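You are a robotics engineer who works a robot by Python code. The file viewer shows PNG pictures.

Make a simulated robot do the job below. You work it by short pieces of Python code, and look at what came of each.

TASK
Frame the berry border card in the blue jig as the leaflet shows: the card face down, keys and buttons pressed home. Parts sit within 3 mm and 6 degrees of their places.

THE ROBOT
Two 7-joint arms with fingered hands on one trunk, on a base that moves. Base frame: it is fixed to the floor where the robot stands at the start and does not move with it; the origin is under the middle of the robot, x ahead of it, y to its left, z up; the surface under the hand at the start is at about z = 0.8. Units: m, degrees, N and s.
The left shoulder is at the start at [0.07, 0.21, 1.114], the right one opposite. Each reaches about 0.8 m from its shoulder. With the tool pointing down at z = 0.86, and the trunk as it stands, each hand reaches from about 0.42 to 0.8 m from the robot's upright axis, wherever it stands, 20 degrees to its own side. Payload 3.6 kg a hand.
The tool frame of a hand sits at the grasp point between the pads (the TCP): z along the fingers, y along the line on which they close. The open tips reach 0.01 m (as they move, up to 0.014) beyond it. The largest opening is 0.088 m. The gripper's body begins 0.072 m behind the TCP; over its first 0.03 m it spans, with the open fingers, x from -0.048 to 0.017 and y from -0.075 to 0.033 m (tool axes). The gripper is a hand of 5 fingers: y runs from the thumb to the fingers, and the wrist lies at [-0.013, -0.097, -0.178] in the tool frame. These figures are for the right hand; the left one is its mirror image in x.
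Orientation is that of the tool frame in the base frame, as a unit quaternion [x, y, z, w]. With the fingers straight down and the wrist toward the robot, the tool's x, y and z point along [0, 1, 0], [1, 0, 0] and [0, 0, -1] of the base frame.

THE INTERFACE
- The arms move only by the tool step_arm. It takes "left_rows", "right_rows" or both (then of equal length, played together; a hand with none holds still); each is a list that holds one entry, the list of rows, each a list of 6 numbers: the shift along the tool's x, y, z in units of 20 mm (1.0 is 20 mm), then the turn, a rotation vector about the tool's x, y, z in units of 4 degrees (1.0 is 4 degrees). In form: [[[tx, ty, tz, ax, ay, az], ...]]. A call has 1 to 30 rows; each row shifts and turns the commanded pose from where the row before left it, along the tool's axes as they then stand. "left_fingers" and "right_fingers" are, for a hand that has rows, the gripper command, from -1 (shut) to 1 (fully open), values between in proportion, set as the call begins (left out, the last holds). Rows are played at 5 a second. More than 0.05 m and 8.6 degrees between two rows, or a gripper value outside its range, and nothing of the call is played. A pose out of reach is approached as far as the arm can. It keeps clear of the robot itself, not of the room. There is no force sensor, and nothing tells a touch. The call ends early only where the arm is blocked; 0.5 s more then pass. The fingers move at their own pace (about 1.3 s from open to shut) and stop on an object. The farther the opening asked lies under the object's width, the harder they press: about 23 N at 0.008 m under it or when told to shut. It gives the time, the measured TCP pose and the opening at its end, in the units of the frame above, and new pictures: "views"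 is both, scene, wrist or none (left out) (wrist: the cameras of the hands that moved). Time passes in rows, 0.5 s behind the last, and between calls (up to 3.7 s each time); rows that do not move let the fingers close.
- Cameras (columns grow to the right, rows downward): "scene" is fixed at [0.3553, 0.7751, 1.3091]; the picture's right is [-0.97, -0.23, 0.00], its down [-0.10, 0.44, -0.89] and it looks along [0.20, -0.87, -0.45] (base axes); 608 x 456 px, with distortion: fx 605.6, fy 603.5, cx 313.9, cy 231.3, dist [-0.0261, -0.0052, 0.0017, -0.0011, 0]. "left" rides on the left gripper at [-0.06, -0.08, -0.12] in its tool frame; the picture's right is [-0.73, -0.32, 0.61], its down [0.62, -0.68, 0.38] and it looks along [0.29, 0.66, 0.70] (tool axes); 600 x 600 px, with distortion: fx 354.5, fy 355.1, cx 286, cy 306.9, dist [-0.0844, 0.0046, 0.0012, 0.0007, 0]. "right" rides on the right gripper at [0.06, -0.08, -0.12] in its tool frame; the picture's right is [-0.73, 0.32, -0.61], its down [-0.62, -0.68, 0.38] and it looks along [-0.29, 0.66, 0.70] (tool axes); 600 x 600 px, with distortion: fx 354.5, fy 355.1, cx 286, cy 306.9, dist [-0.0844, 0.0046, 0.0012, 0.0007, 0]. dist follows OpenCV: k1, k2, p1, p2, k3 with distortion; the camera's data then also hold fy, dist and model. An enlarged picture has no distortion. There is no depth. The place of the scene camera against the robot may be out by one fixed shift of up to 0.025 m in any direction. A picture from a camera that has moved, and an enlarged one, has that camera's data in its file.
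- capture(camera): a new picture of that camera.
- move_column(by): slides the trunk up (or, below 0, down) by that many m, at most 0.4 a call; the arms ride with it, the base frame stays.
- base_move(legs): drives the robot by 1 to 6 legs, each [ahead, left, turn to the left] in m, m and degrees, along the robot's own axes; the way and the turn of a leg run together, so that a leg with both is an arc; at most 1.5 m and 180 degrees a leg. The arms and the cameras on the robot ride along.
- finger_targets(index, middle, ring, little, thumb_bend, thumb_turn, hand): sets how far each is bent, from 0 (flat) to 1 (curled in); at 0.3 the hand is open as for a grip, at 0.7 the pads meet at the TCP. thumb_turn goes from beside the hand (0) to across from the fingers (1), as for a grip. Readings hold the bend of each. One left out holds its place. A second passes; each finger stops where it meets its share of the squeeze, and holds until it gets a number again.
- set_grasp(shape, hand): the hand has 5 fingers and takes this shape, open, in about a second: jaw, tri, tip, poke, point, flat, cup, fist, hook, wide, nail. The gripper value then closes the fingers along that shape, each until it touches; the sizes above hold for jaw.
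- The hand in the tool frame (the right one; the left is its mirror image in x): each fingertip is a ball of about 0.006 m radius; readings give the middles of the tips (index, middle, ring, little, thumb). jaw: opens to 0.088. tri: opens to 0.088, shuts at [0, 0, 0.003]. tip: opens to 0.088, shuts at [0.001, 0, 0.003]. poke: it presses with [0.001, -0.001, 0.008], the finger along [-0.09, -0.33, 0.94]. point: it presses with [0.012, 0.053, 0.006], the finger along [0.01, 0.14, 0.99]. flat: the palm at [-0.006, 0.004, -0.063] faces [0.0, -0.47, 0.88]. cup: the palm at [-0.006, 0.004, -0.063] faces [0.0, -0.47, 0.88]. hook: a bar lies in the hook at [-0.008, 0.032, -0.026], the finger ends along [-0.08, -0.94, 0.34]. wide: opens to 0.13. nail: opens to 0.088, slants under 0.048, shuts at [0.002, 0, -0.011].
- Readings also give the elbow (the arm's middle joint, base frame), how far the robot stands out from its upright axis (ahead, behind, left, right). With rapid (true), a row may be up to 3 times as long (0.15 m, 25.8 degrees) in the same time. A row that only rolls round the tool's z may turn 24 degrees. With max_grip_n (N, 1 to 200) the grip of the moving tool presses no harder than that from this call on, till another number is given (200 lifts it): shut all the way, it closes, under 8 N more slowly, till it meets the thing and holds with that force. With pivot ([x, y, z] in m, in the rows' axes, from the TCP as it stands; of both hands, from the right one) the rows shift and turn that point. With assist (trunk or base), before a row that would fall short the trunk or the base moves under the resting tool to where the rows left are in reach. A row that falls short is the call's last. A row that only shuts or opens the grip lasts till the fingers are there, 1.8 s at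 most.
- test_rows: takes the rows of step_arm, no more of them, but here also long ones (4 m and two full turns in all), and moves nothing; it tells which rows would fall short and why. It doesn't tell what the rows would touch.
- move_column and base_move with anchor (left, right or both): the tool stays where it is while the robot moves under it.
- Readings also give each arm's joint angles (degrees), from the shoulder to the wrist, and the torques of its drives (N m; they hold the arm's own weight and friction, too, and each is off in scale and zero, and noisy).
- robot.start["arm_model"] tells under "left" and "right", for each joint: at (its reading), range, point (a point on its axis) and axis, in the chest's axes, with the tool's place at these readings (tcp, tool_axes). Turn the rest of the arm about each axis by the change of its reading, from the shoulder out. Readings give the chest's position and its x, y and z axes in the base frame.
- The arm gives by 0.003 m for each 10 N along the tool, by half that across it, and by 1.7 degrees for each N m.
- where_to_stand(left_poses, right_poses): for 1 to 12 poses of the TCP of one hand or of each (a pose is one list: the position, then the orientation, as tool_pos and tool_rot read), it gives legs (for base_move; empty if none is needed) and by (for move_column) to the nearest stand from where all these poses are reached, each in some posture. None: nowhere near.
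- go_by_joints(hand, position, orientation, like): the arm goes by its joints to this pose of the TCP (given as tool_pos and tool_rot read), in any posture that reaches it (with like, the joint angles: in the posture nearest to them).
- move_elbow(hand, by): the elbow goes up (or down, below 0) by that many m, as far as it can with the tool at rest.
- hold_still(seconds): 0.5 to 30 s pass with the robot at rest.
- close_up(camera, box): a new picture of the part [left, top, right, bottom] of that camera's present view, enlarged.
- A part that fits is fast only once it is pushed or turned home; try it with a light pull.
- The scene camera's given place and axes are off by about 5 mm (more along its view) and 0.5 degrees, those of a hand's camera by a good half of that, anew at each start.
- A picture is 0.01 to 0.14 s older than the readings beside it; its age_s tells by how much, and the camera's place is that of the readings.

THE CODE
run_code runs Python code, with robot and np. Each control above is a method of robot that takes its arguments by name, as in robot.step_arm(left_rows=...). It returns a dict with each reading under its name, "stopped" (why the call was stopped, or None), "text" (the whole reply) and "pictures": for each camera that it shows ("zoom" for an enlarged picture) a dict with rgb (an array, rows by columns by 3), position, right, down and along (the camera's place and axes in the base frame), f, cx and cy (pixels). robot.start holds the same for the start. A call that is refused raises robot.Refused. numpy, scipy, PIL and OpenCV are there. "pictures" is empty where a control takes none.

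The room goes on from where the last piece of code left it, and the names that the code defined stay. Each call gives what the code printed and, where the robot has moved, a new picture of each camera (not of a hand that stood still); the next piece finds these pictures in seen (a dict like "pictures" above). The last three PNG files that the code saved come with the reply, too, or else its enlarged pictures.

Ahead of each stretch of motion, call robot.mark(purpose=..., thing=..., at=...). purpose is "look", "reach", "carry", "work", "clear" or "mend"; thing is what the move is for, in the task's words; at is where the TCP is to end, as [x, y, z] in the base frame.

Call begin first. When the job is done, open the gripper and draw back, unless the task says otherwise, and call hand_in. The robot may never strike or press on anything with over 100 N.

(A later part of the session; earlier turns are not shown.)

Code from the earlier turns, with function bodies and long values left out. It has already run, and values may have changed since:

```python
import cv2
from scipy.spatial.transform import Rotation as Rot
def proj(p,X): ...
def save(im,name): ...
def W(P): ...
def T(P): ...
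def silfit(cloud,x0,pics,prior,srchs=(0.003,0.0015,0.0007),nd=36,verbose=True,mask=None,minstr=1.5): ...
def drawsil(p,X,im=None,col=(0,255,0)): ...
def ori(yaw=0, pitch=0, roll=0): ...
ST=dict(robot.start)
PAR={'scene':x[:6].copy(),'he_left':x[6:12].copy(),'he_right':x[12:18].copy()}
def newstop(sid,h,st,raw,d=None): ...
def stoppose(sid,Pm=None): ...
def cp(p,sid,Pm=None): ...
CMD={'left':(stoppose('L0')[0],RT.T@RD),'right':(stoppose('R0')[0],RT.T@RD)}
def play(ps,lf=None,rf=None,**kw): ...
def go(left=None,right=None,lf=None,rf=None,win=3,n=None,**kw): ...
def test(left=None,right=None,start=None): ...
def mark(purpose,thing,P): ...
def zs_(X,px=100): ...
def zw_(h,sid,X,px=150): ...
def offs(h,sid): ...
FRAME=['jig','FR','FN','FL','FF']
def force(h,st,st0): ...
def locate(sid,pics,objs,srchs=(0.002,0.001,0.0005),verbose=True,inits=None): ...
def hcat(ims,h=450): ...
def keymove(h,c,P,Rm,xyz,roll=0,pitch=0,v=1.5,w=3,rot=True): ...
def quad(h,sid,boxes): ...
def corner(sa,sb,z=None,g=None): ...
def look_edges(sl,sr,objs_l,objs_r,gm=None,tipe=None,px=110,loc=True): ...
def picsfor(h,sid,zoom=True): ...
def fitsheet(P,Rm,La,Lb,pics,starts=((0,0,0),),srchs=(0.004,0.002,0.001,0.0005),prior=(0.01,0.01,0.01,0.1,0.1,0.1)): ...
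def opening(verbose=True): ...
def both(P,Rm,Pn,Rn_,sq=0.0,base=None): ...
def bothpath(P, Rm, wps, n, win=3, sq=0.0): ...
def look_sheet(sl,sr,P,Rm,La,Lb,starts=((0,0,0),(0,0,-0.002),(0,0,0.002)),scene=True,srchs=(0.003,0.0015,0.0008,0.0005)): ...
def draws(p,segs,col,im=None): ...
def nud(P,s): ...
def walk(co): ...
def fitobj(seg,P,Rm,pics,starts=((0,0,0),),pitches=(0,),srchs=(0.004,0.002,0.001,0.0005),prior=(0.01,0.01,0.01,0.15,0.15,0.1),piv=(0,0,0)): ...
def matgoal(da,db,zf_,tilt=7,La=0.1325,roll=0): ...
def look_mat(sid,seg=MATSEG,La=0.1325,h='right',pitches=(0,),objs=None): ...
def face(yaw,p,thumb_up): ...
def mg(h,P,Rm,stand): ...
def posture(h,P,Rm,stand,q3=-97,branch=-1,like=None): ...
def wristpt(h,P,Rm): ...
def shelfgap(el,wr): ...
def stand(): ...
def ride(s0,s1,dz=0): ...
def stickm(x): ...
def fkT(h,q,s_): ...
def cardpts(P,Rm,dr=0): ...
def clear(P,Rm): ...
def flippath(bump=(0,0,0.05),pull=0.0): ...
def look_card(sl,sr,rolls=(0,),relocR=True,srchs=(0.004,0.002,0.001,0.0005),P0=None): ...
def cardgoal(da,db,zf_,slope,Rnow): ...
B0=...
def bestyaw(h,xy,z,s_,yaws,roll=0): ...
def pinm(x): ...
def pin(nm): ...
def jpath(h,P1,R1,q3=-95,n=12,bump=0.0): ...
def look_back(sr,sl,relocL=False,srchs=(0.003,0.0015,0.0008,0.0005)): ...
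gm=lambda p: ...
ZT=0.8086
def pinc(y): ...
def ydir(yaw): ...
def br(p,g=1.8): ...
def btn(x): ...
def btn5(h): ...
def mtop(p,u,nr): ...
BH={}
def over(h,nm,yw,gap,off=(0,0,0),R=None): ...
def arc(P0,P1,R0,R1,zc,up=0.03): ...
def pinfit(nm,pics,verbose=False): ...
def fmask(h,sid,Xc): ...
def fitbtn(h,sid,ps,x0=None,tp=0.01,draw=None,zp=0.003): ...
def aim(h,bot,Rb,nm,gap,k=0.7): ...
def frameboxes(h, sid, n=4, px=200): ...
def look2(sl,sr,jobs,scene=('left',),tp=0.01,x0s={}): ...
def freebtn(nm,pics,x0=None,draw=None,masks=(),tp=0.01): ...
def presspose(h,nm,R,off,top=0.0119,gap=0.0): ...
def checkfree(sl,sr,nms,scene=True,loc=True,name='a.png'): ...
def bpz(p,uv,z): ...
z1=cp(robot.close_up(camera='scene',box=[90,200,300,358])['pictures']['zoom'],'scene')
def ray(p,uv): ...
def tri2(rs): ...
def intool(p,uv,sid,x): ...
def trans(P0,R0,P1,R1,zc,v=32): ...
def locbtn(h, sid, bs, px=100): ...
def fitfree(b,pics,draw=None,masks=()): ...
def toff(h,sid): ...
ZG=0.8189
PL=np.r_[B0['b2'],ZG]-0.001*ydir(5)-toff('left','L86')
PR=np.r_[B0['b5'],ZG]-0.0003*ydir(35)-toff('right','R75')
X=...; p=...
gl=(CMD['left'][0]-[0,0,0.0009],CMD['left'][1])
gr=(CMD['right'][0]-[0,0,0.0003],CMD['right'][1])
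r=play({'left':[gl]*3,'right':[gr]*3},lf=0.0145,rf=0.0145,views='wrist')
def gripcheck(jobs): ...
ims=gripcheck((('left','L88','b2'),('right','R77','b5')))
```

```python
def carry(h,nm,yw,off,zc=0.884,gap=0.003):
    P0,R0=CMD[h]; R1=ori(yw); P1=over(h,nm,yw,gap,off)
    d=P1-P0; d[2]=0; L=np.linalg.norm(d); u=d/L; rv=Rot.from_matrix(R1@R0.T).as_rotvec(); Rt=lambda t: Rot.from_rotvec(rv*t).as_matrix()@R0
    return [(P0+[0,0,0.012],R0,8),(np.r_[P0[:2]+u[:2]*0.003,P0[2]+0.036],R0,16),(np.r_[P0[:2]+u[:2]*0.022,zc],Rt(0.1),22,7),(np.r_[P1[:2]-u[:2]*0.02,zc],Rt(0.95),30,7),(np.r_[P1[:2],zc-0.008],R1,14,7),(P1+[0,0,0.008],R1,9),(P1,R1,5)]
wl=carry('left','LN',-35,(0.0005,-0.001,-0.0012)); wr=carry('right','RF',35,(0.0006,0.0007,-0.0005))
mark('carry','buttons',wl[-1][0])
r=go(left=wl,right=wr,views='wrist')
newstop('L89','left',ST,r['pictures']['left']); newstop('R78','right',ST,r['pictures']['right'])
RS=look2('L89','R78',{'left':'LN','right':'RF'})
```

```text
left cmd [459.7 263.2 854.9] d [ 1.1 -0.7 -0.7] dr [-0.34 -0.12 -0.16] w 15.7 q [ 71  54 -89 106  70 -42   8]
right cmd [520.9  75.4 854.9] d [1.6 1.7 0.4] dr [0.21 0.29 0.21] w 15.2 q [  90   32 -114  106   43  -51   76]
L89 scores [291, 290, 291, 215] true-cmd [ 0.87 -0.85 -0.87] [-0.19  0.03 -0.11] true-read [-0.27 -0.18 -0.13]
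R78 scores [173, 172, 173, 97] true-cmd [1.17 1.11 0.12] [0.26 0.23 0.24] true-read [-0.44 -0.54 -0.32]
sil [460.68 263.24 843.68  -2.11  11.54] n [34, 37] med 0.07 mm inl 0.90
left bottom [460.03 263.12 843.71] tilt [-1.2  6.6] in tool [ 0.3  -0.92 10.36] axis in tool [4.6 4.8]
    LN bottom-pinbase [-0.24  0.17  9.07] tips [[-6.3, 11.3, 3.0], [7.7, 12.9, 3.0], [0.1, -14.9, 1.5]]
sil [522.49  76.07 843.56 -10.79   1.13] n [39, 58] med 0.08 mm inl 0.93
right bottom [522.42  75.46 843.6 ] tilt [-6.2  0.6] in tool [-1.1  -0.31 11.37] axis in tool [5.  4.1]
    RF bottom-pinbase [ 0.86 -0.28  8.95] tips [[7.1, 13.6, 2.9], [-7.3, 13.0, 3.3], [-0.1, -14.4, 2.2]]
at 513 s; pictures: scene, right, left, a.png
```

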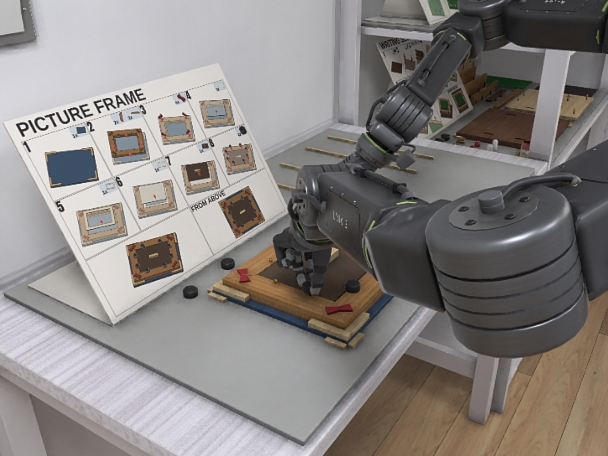

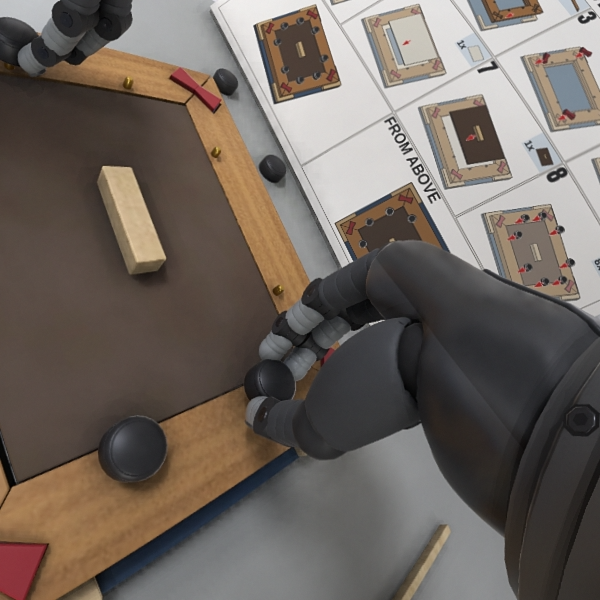

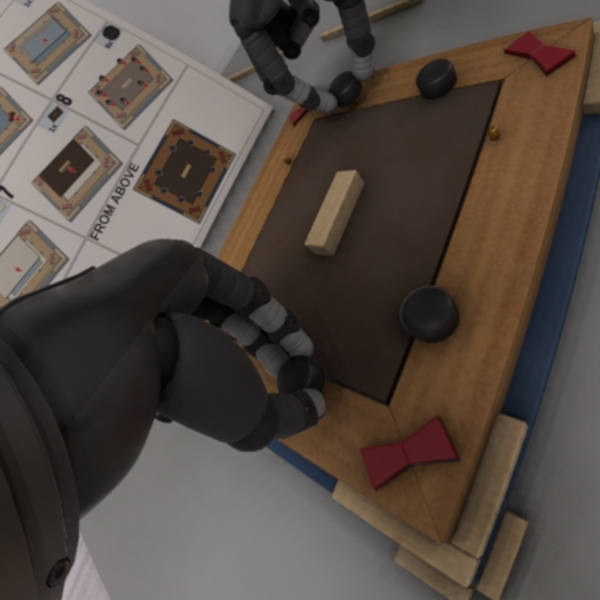

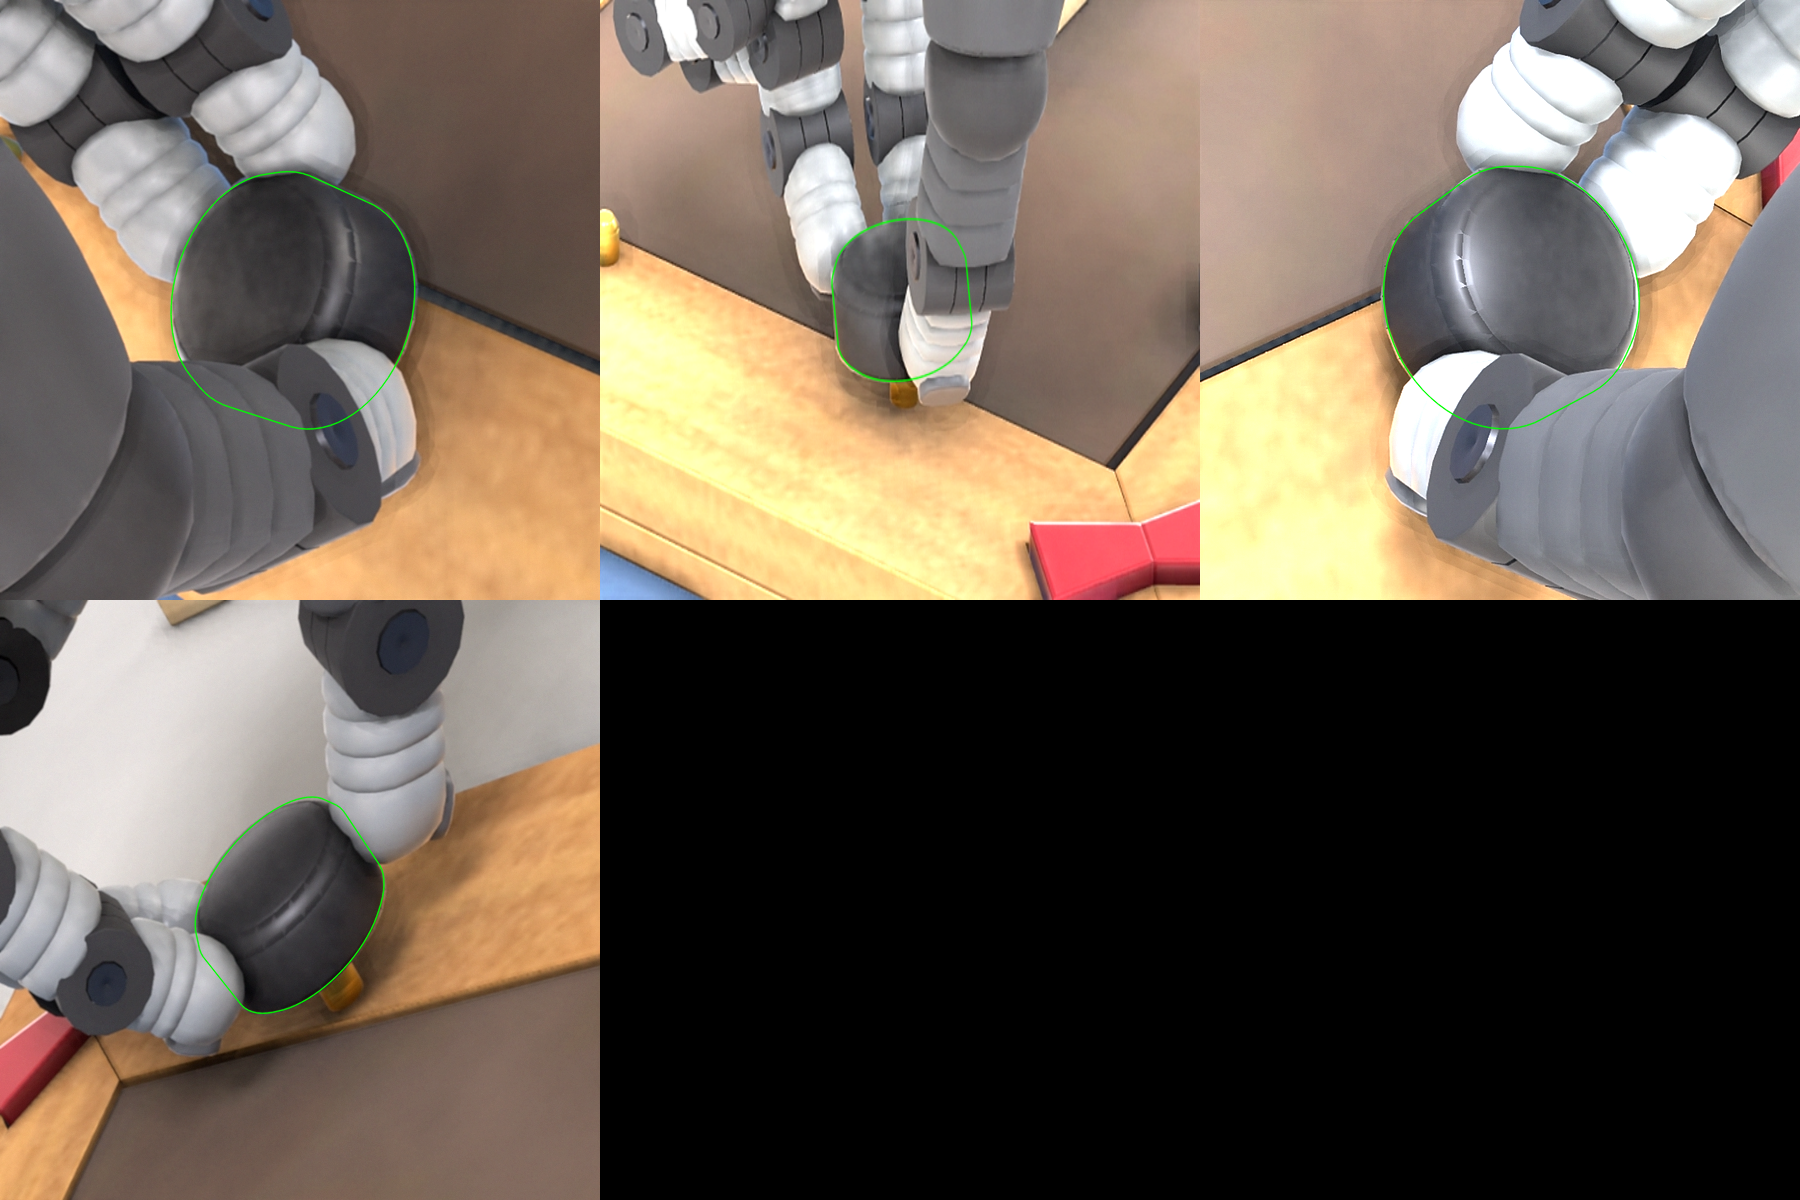

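```python
def insert(jobs,sids,k=0.5,depth=0.0047,bias={}):
    ps={}
    for h,nm in jobs.items():
        bo,Rb=RS[h][:2]; P,Rm=stoppose(sids[h]); BH[h]=Rm.T@(bo-P)
        g=aim(h,bo,Rb,nm,0.0012,k=k); g=(g[0]+np.array(bias.get(h,(0,0,0))),g[1])
        ps[h]=[g]+[(g[0]-[0,0,dz],g[1]) for dz in (0.0012,0.0027,0.0045,0.0012+depth)]
    return ps
st0=dict(ST); ps=insert({'left':'LN','right':'RF'},{'left':'L89','right':'R78'})
mark('carry','buttons',ps['left'][-1][0])
r=play(ps,views='wrist')
newstop('L90','left',ST,r['pictures']['left'],PAR['L89'].copy()); newstop('R79','right',ST,r['pictures']['right'],PAR['R78'].copy())
for h in ps: print(h,'F',np.round(force(h,ST,st0)[0],1))
RS=look2('L90','R79',{'left':'LN','right':'RF'})
```

```text
left cmd [459.3 263.  847.4] d [0.6 0.1 0.4] dr [ 0.01  0.02 -0.02] w 16.4 q [ 68  54 -89 108  64 -39  10]
right cmd [520.   75.  847.5] d [ 1.7  2.2 -1.4] dr [0.32 0.42 0.31] w 15.4 q [  87   34 -113  107   39  -48   78]
left F [0.2 0.5 0.7]
right F [-0.7 -1.4  2. ]
L90 scores [273, 276, 277, 97] true-cmd [ 0.67 -0.86 -1.12] [-0.06  0.1  -0.13] true-read [ 0.06 -1.01 -1.48]
R79 scores [173, 172, 65, 172] true-cmd [ 1.63  1.18 -0.68] [0.38 0.33 0.28] true-read [-0.07 -1.04  0.7 ]
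sil [460.5  262.86 835.84  -0.59   5.46] n [35, 36] med 0.07 mm inl 0.96
left bottom [460.19 262.82 835.85] tilt [-0.3  3.1] in tool [ 0.28 -0.7  10.47] axis in tool [4.3 4.7]
    LN bottom-pinbase [-0.09 -0.13  1.2 ] tips [[-6.3, 11.3, 3.0], [7.7, 12.8, 3.6], [0.6, -15.1, 2.3]]
sil [522.39  76.17 834.96 -15.15  -4.2 ] n [40, 58] med 0.09 mm inl 0.91
right bottom [522.62  75.32 835.03] tilt [-8.7 -2.4] in tool [-1.89 -0.12 11.69] axis in tool [11.2  5. ]
    RF bottom-pinbase [ 1.06 -0.42  0.38] tips [[7.1, 13.6, 2.9], [-6.8, 13.4, 3.9], [-0.1, -14.4, 2.2]]
at 514 s; pictures: scene, right, left, a.png
```

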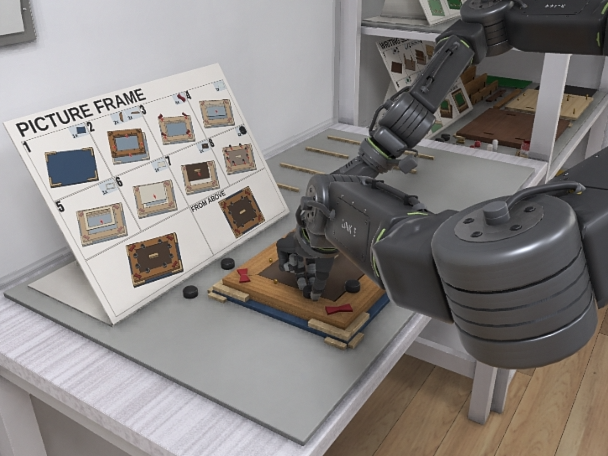

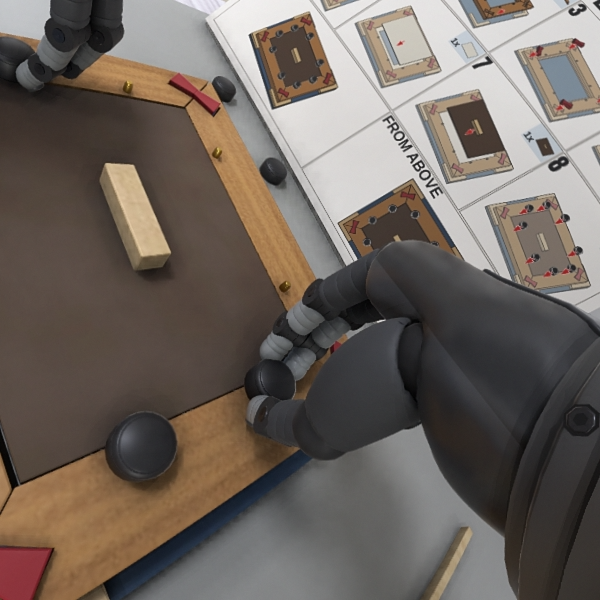

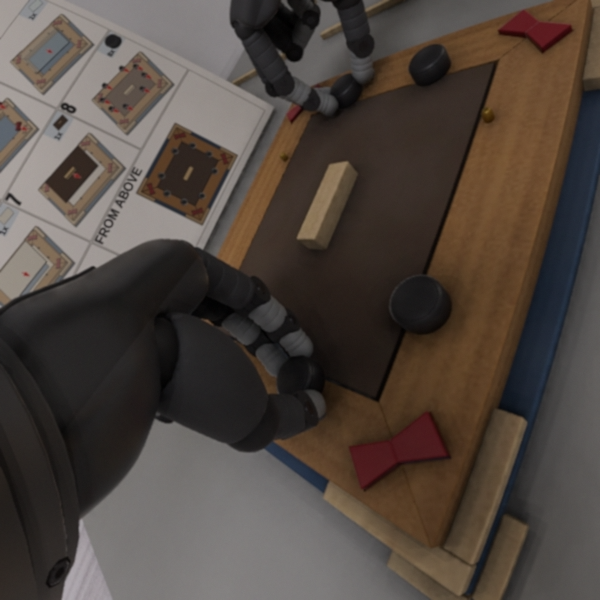

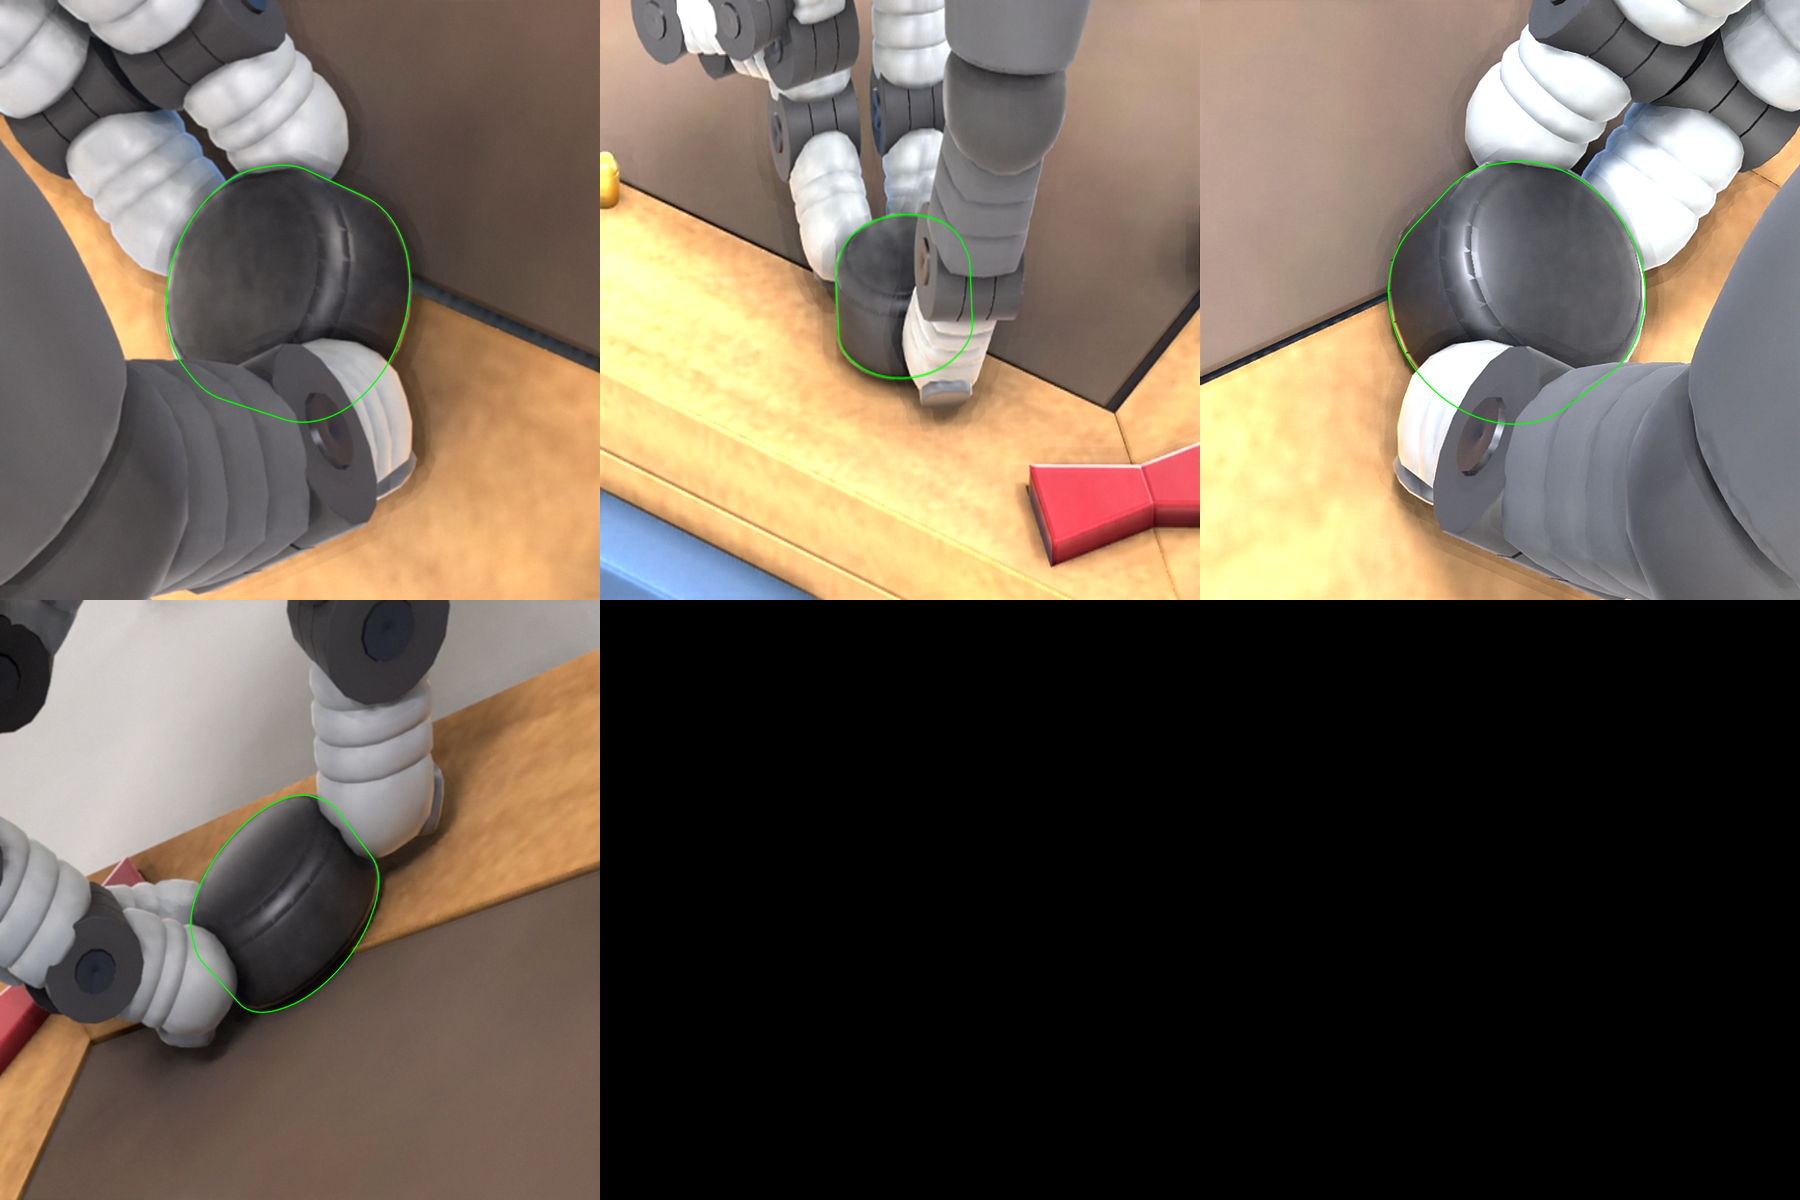

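```python
OFFP={'left':np.array([0.001,-0.0015]),'right':np.array([0.0016,0.0013])}
def presxy(h,nm,R): return pin(nm)[:2]-(R@np.array([-0.006 if h=='left' else 0.006,0.002,0]))[:2]-OFFP[h]
def release(h,nm,yw):
    c=CMD[h]; R=ori(yw); up=presxy(h,nm,R); rv=Rot.from_matrix(R@c[1].T).as_rotvec()
    return [c,(c[0]+[0,0,0.002],c[1])]+[(np.r_[c[0][:2]*(1-t)+up*t,z],Rot.from_rotvec(rv*t).as_matrix()@c[1]) for t,z in ((0.1,c[0][2]+0.008),(0.5,0.8605),(1,0.8625))]
def press(h,nm,yw,zb=0.8412):
    R=ori(yw); xy=presxy(h,nm,R)
    return [(np.r_[xy,z],R) for z in (0.8625,0.862,0.860,0.8565,0.852,0.8475,0.8435,zb,zb)]
ps={'left':release('left','LN',-35),'right':release('right','RF',35)}
mark('clear','buttons',ps['left'][-1][0])
r=play(ps,lf=0.026,rf=0.026,views='wrist')
newstop('L91','left',ST,r['pictures']['left'],PAR['L89'].copy()); newstop('R80','right',ST,r['pictures']['right'],PAR['R78'].copy())
o=checkfree('L91','R80',{'LN':['left','scene'],'RF':['right','left']})
```

```text
left cmd [461.1 270.5 862.5] d [-0.6 -0.6 -0.6] dr [-0.25 -0.05 -0.05] w 27.1 q [ 73  55 -91 107  72 -42   6]
right cmd [521.8  68.4 862.5] d [ 1.9  1.2 -0.2] dr [0.25 0.4  0.21] w 26.6 q [  91   34 -113  108   45  -51   74]
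L91 scores [296, 136, 132, 294] true-cmd [-0.02 -1.36 -0.12] [-0.22 -0.02 -0.09] true-read [ 0.62 -0.78  0.48]
R80 scores [187, 155, 187, 99] true-cmd [ 1.6   0.83 -0.88] [0.26 0.42 0.29] true-read [-0.27 -0.37 -0.68]
sil [460.6  262.81 835.7    0.55   2.68] n [72, 53] med 0.08 mm inl 0.94
LN bottom-pinbase [ 0.17 -0.11  1.05] tilt [0.3 1.5]
sil [522.02  76.18 835.14  -3.2   -6.33] n [72, 68] med 0.10 mm inl 0.92
RF bottom-pinbase [0.81 0.26 0.51] tilt [-1.8 -3.6]
at 517 s; pictures: scene, right, left, a.png
```

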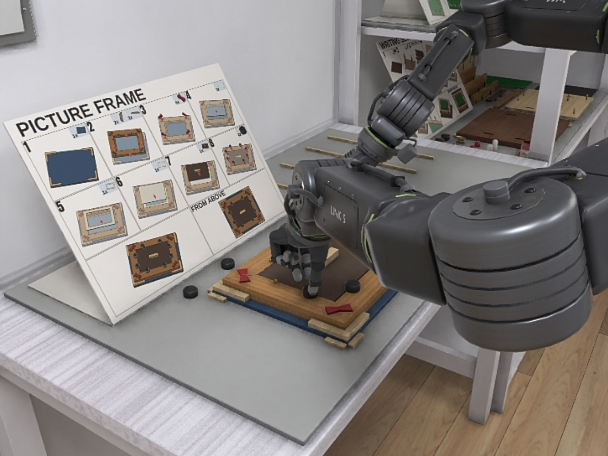

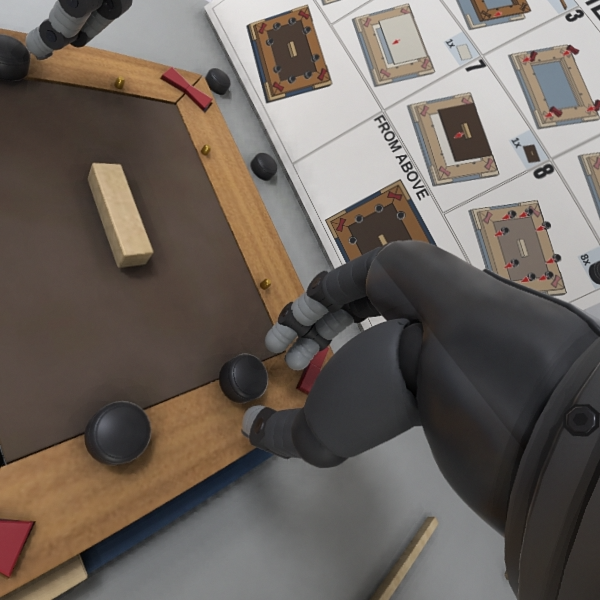

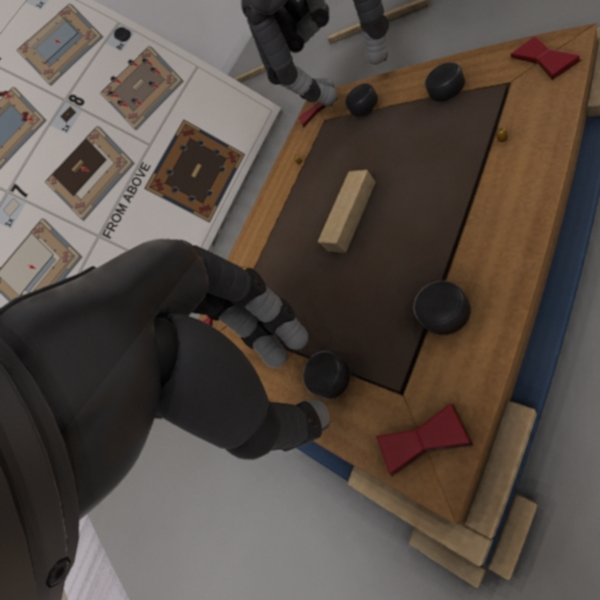

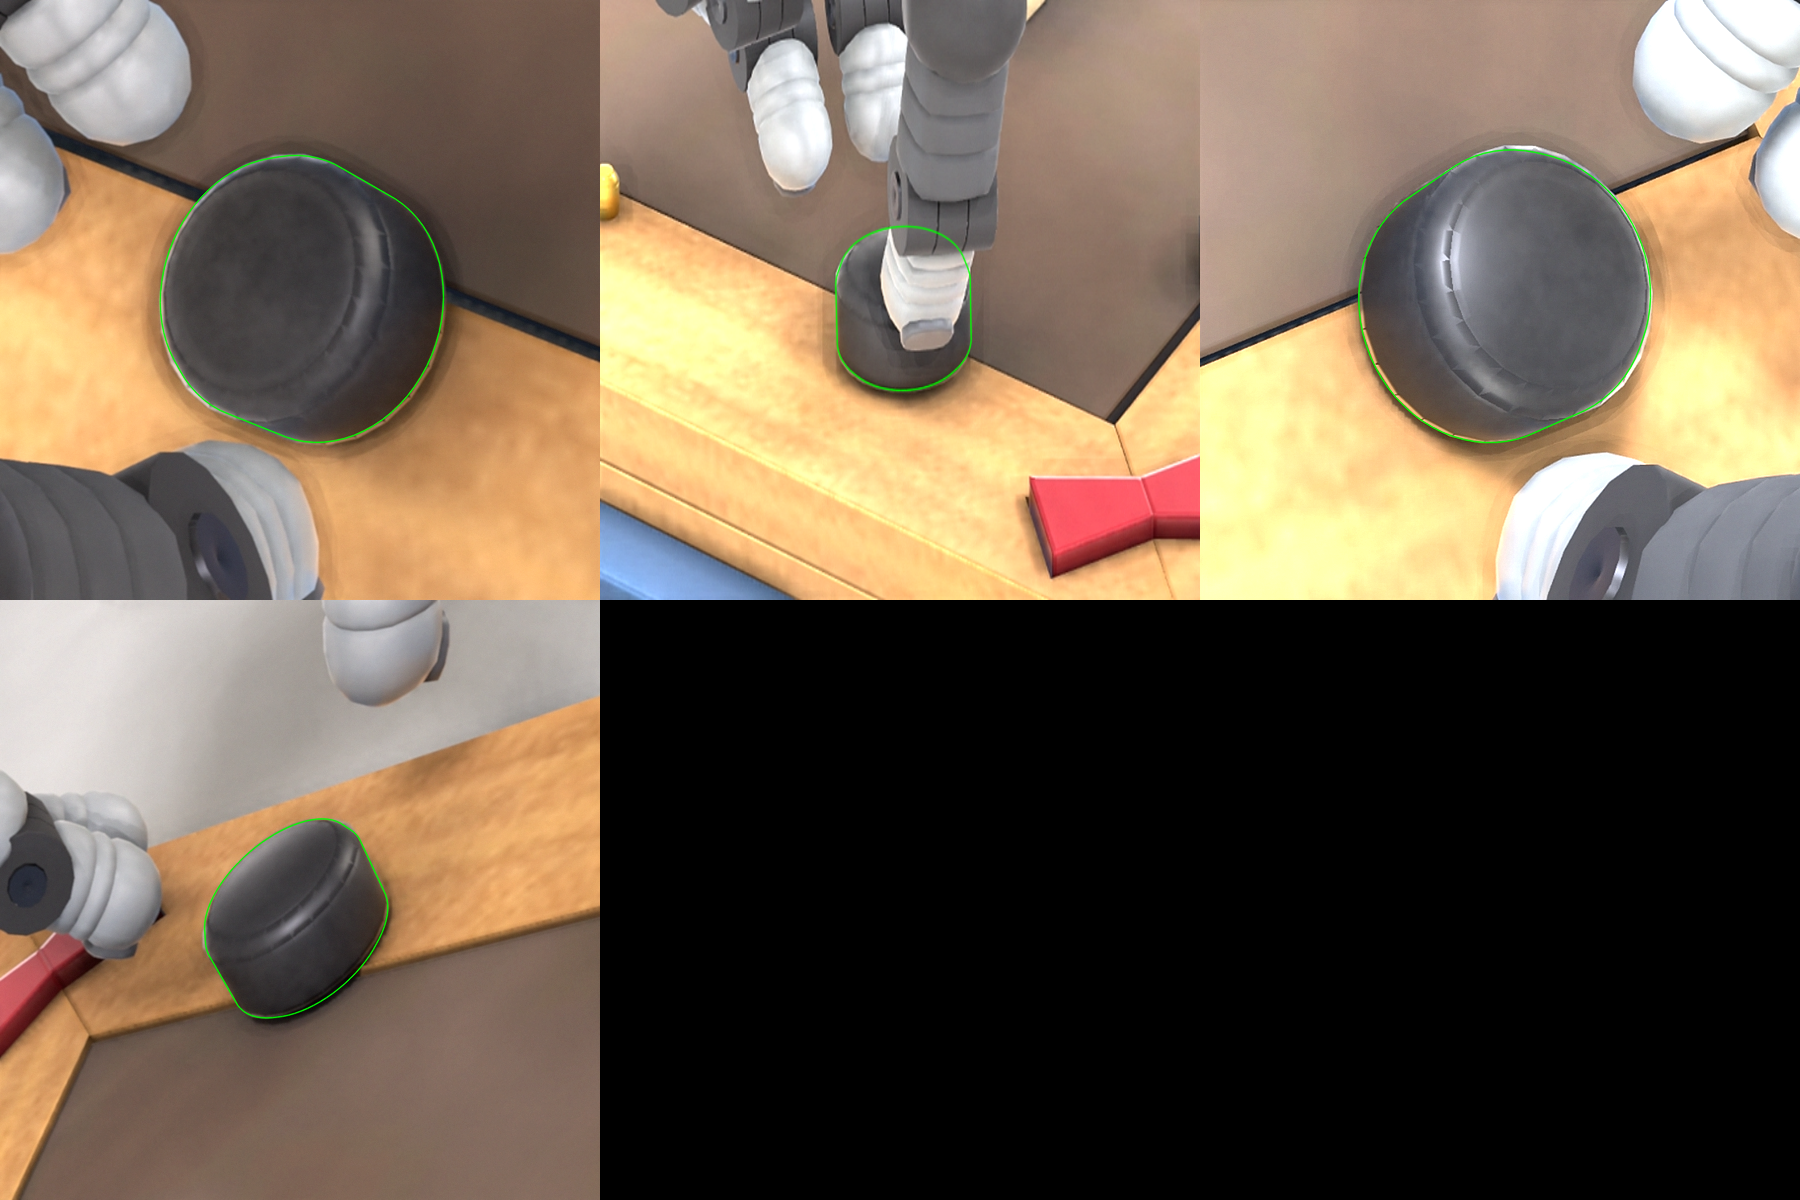

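```python
def pressup(h,nm,yw,zb=0.8408):
    p=press(h,nm,yw,zb); return p+[p[-1]]+[(np.r_[p[0][0][:2],z],p[0][1]) for z in (0.848,0.857,0.866)]
ps={'left':pressup('left','LN',-35),'right':pressup('right','RF',35)}
mark('work','buttons',ps['left'][8][0])
r=play(ps,lf=0.0,rf=0.0,views='wrist')
newstop('L92','left',ST,r['pictures']['left'],PAR['L91'].copy()); newstop('R81','right',ST,r['pictures']['right'],PAR['R80'].copy())
for h in ps: print(h,np.round(np.array(ST[h+'_fingertips'])[[0,1,4]]*1000,1).tolist())
o=checkfree('L92','R81',{'LN':['left','scene'],'RF':['right','left'],'RN':['right','left']})
```

```text
left cmd [461.1 270.5 866. ] d [ 0.7  0.3 -1.6] dr [-0.25 -0.05 -0.05] w 0.0 q [ 73  55 -90 107  73 -43   6]
right cmd [521.8  68.4 866. ] d [0.9 1.2 1.1] dr [0.25 0.4  0.21] w 0.2 q [  92   34 -114  108   45  -51   75]
left [[-7.1, 0.8, 3.1], [7.6, 0.6, 2.3], [-0.1, -0.8, 1.7]]
right [[8.0, 1.5, 2.9], [-7.5, -0.5, 1.4], [1.5, -2.1, 0.5]]
L92 scores [306, 167, 201, 305] true-cmd [ 0.45 -0.5  -0.87] [-0.23 -0.06 -0.07] true-read [-0.28 -0.83  0.73]
R81 scores [197, 199, 174, 119] true-cmd [0.72 0.37 0.54] [0.29 0.36 0.26] true-read [-0.2  -0.82 -0.56]
sil [460.28 262.81 834.37   0.24  -1.29] n [56, 71] med 0.10 mm inl 0.91
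LN bottom-pinbase [ 0.08 -0.13 -0.27] tilt [ 0.1 -0.7]
sil [521.87  76.06 833.94  -7.17   0.03] n [53, 72] med 0.09 mm inl 0.79
RF bottom-pinbase [ 0.3  -0.08 -0.69] tilt [-4.1  0. ]
sil [461.56  75.72 834.18  -2.81   1.37] n [72, 72] med 0.07 mm inl 0.89
RN bottom-pinbase [ 0.01 -0.01 -0.47] tilt [-1.6  0.8]
at 525 s; pictures: scene, right, left, a.png
```

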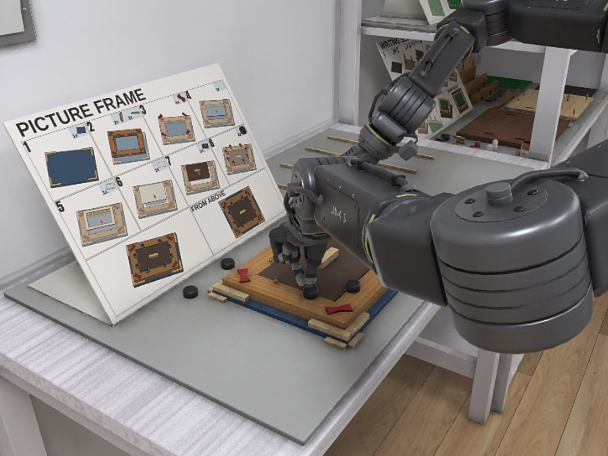

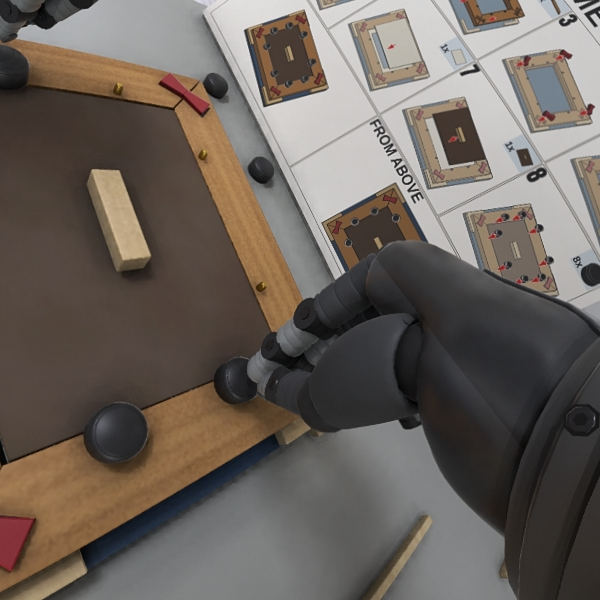

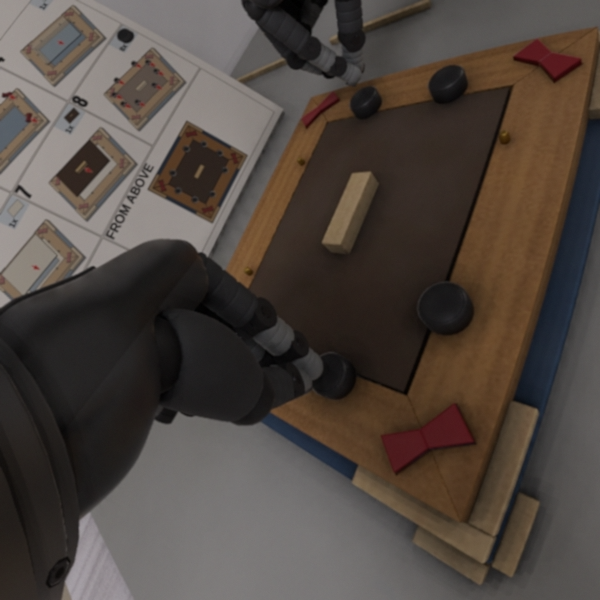

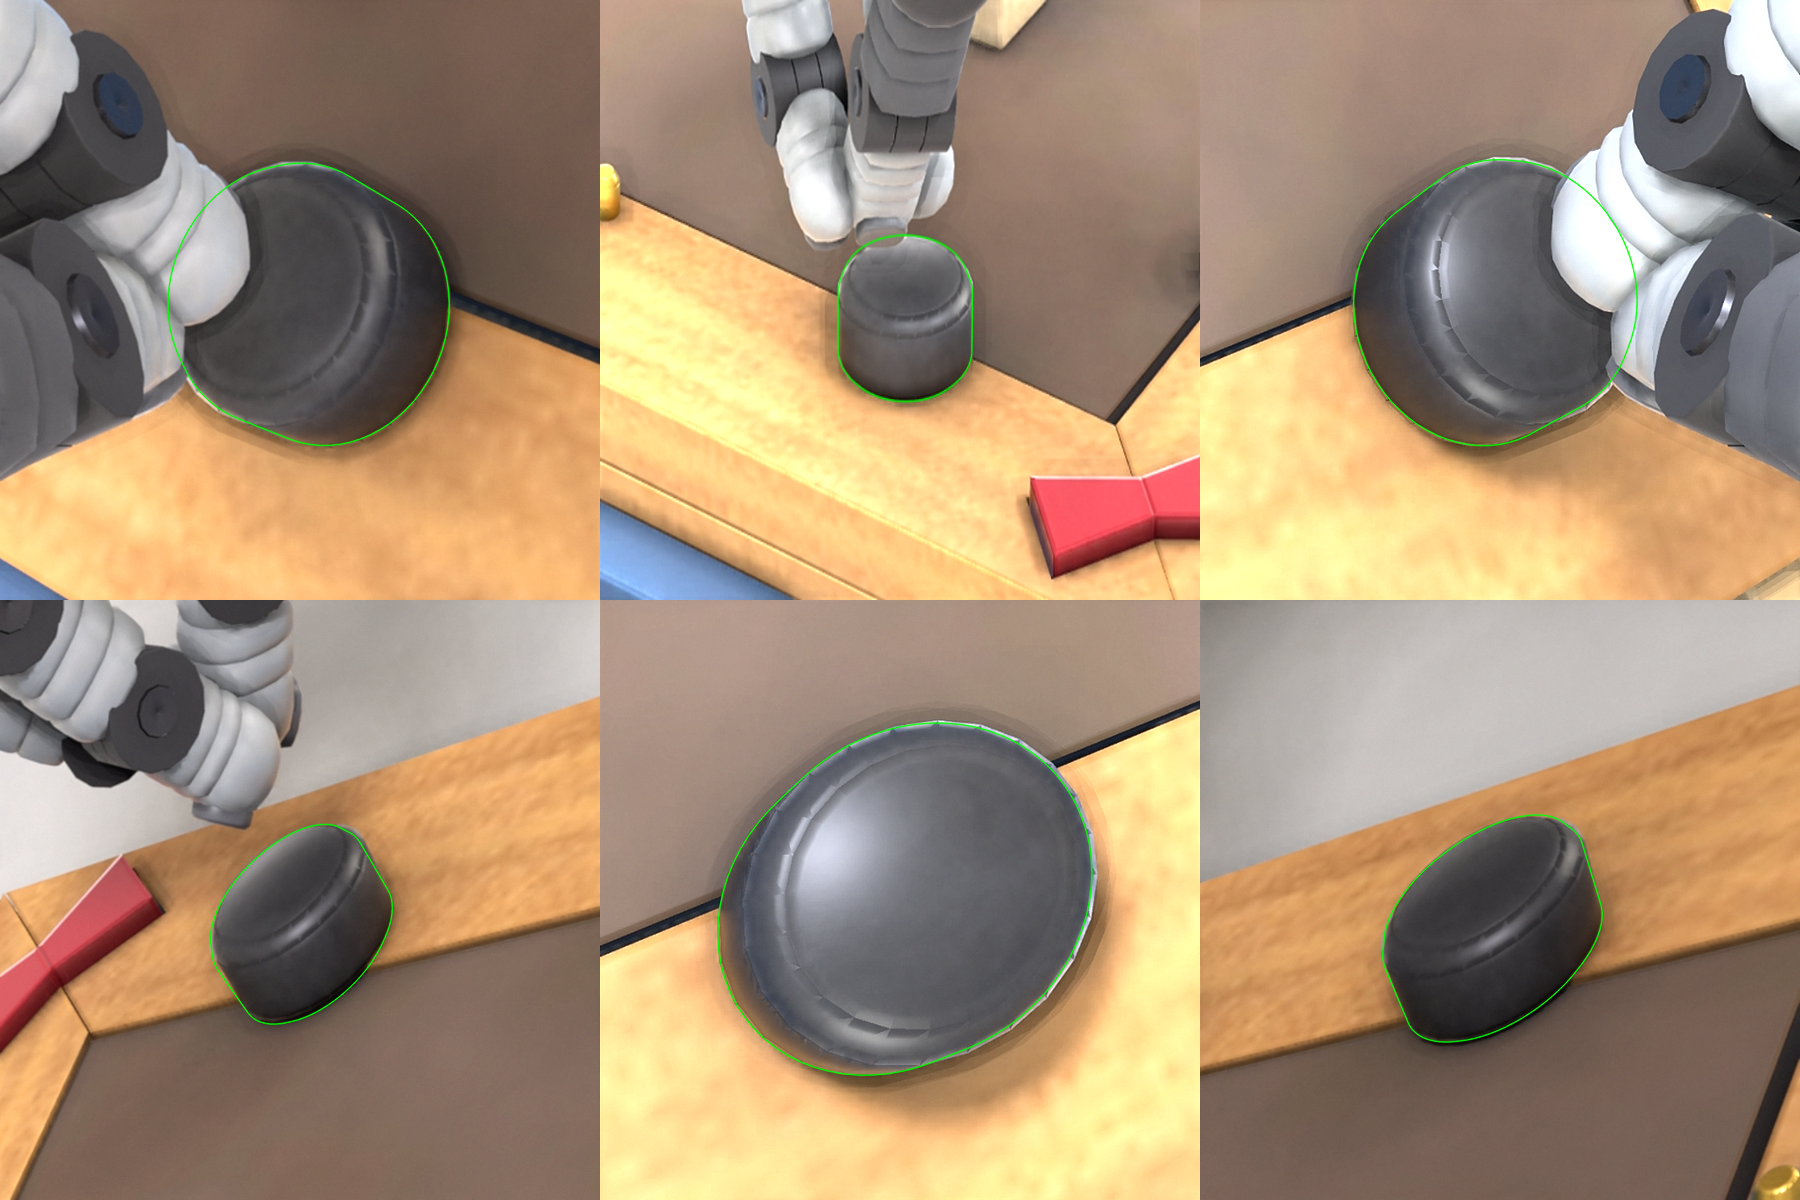

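```python
for uv,hh in (((684,848),0.008),((703,830),0.008),((790,875),0.008),((680,816),0.008),((686,860),0.0),((682,832),0.0),((711,790),0.019),((768,752),0.026)):
    o_,dv=ray(z1,(uv[0]/2,(uv[1]-300)/2)); print(uv,np.round(o_+dv*(ZT+hh-o_[2])/dv[2],4))
pR76=cp(robot.start['pictures']['right'],'R76')
for uv,hh in (((356,170),0.0046),((434,183),0.0),((362,172),0.0)):
    o_,dv=ray(pR76,uv); print('R76',uv,np.round(o_+dv*(ZT+hh-o_[2])/dv[2],4))
R8=ori(-3,0,6); H8=np.r_[B0['b8'],0.856]+[0,-0.003,0]; H3=np.r_[B0['b3'],0.856]-0.001*ydir(-12)
wl=trans(*CMD['left'],H3,ori(-12),0.884)
cR=CMD['right']
wr=[(cR[0]+[0.012,-0.012,0.014],ori(31,0,0.5),20,7),(np.array([0.60,-0.010,0.884]),ori(3,0,5),30,7),(np.array([0.70,-0.013,0.876]),R8,28,7),(H8+[-0.004,-0.001,0.009],R8,18,7),(H8,R8,10)]
t_=test(left=wl,right=wr)
```

```text
(684, 848) [0.6005 0.3198 0.8166]
(703, 830) [0.602  0.3109 0.8166]
(790, 875) [0.57   0.3147 0.8166]
(680, 816) [0.6113 0.3092 0.8166]
(686, 860) [0.605  0.315  0.8086]
(682, 832) [0.6146 0.3057 0.8086]
(711, 790) [0.6007 0.3081 0.8276]
(768, 752) [0.5926 0.2946 0.8346]
R76 (356, 170) [0.6674 0.0205 0.8132]
R76 (434, 183) [0.8611 0.0255 0.8086]
R76 (362, 172) [0.6863 0.0239 0.8086]
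every row is in reach
left fingertips at the last pose, as now bent (base frame): [[0.7, 0.091, 0.851], [0.708, 0.104, 0.852], [0.71, 0.118, 0.909], [0.714, 0.127, 0.914], [0.702, 0.098, 0.853]]
right fingertips at the last pose, as now bent (base frame): [[0.7, -0.243, 0.853], [0.693, -0.256, 0.852], [0.682, -0.273, 0.907], [0.678, -0.283, 0.91], [0.694, -0.248, 0.854]]
at 525 s; pictures: scene
```

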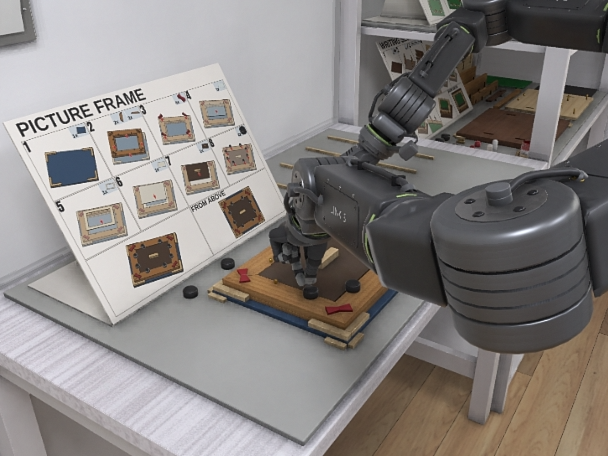

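```python
mark('reach','buttons',H3)
r=go(left=wl,right=wr,lf=0.027,rf=0.028,views='wrist')
newstop('L93','left',ST,r['pictures']['left']); newstop('R82','right',ST,r['pictures']['right'])
```

```text
left cmd [630.4 324.3 856. ] d [ 2.2 -1.2 -0.6] dr [-0.33  0.14 -0.23] w 25.9 q [ 75  29 -86  58  78 -43   5]
right cmd [737.6  -8.7 856. ] d [ 0.2  1.5 -0.8] dr [0.1  0.02 0.25] w 28.0 q [  84   24 -106   56   63  -46   69]
at 529 s; pictures: scene, right, left
```

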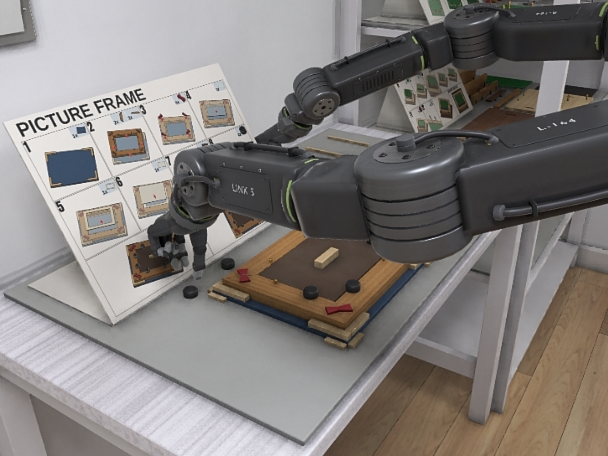

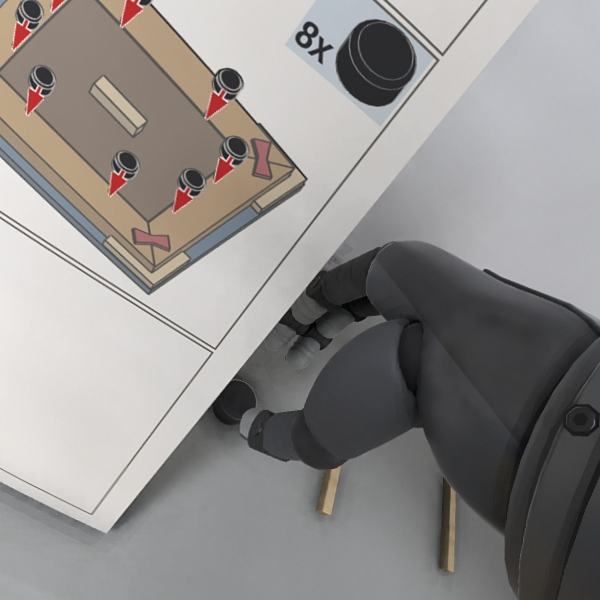

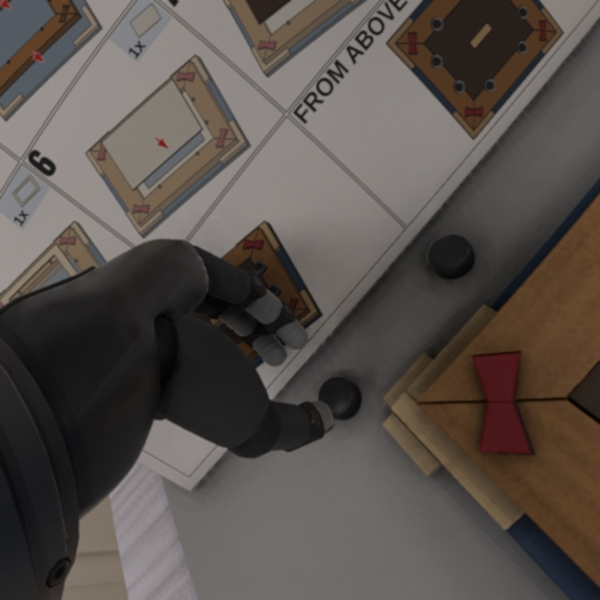

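```python
locbtn('left','L93',['b3','b4']); locate('L93',quad('left','L93',frameboxes('left','L93',2)),FRAME)
def edgemask(p,u,nr):
    e=proj(p,W(np.array([[0.6636+0.577*t,0.0207,0.8132+t] for t in (0.02,0.08)]))); dv=(e[1]-e[0])/np.linalg.norm(e[1]-e[0]); n_=np.array([-dv[1],dv[0]])
    if n_[0]<0: n_=-n_
    return (u-e[0])@n_>0.025*p['f']
PAR['R82'][:3]=[0,-0.0004,-0.0002]
ims=[]; X=np.r_[B0['b8'],ZT+0.005]; p8=zw_('right','R82',X,100); fitfree('b8',[p8],ims,[fmask('right','R82',X),edgemask]); offs('right','R82')
X=np.r_[B0['b3'],ZT+0.005]; keep=B0['b3']; x3=fitfree('b3',[zw_('left','L93',X,100)],ims,[fmask('left','L93',X)]); B0['b3']=keep
im=br(p8,1.5).copy(); e=proj(p8,W(np.array([[0.6636+0.577*t,0.0207,0.8132+t] for t in (0.02,0.08)]))); cv2.line(im,tuple(e[0].astype(int)),tuple(e[1].astype(int)),(255,0,0),1)
save(hcat(ims+[im],540),'a.png')
```

```text
b3 seen-known [0.54 0.56]
b4 seen-known [0.67 0.69]
shift [-0.74 -0.63  0.23] [0.06, 0.06]
L93 true-cmd [ 1.45 -1.82 -0.37] [-0.33  0.14 -0.23]
L93 scores [198, 198, 197, 200] true-cmd [ 1.98 -1.98 -0.47] [-0.36  0.14 -0.19] true-read [-0.2  -0.79  0.13]
b8 [737.83  -5.68]
R82 true-cmd [ 0.15  1.11 -1.  ] [0.1  0.02 0.25]
b3 [631.84 323.89]
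at 529 s; pictures: a.png
```

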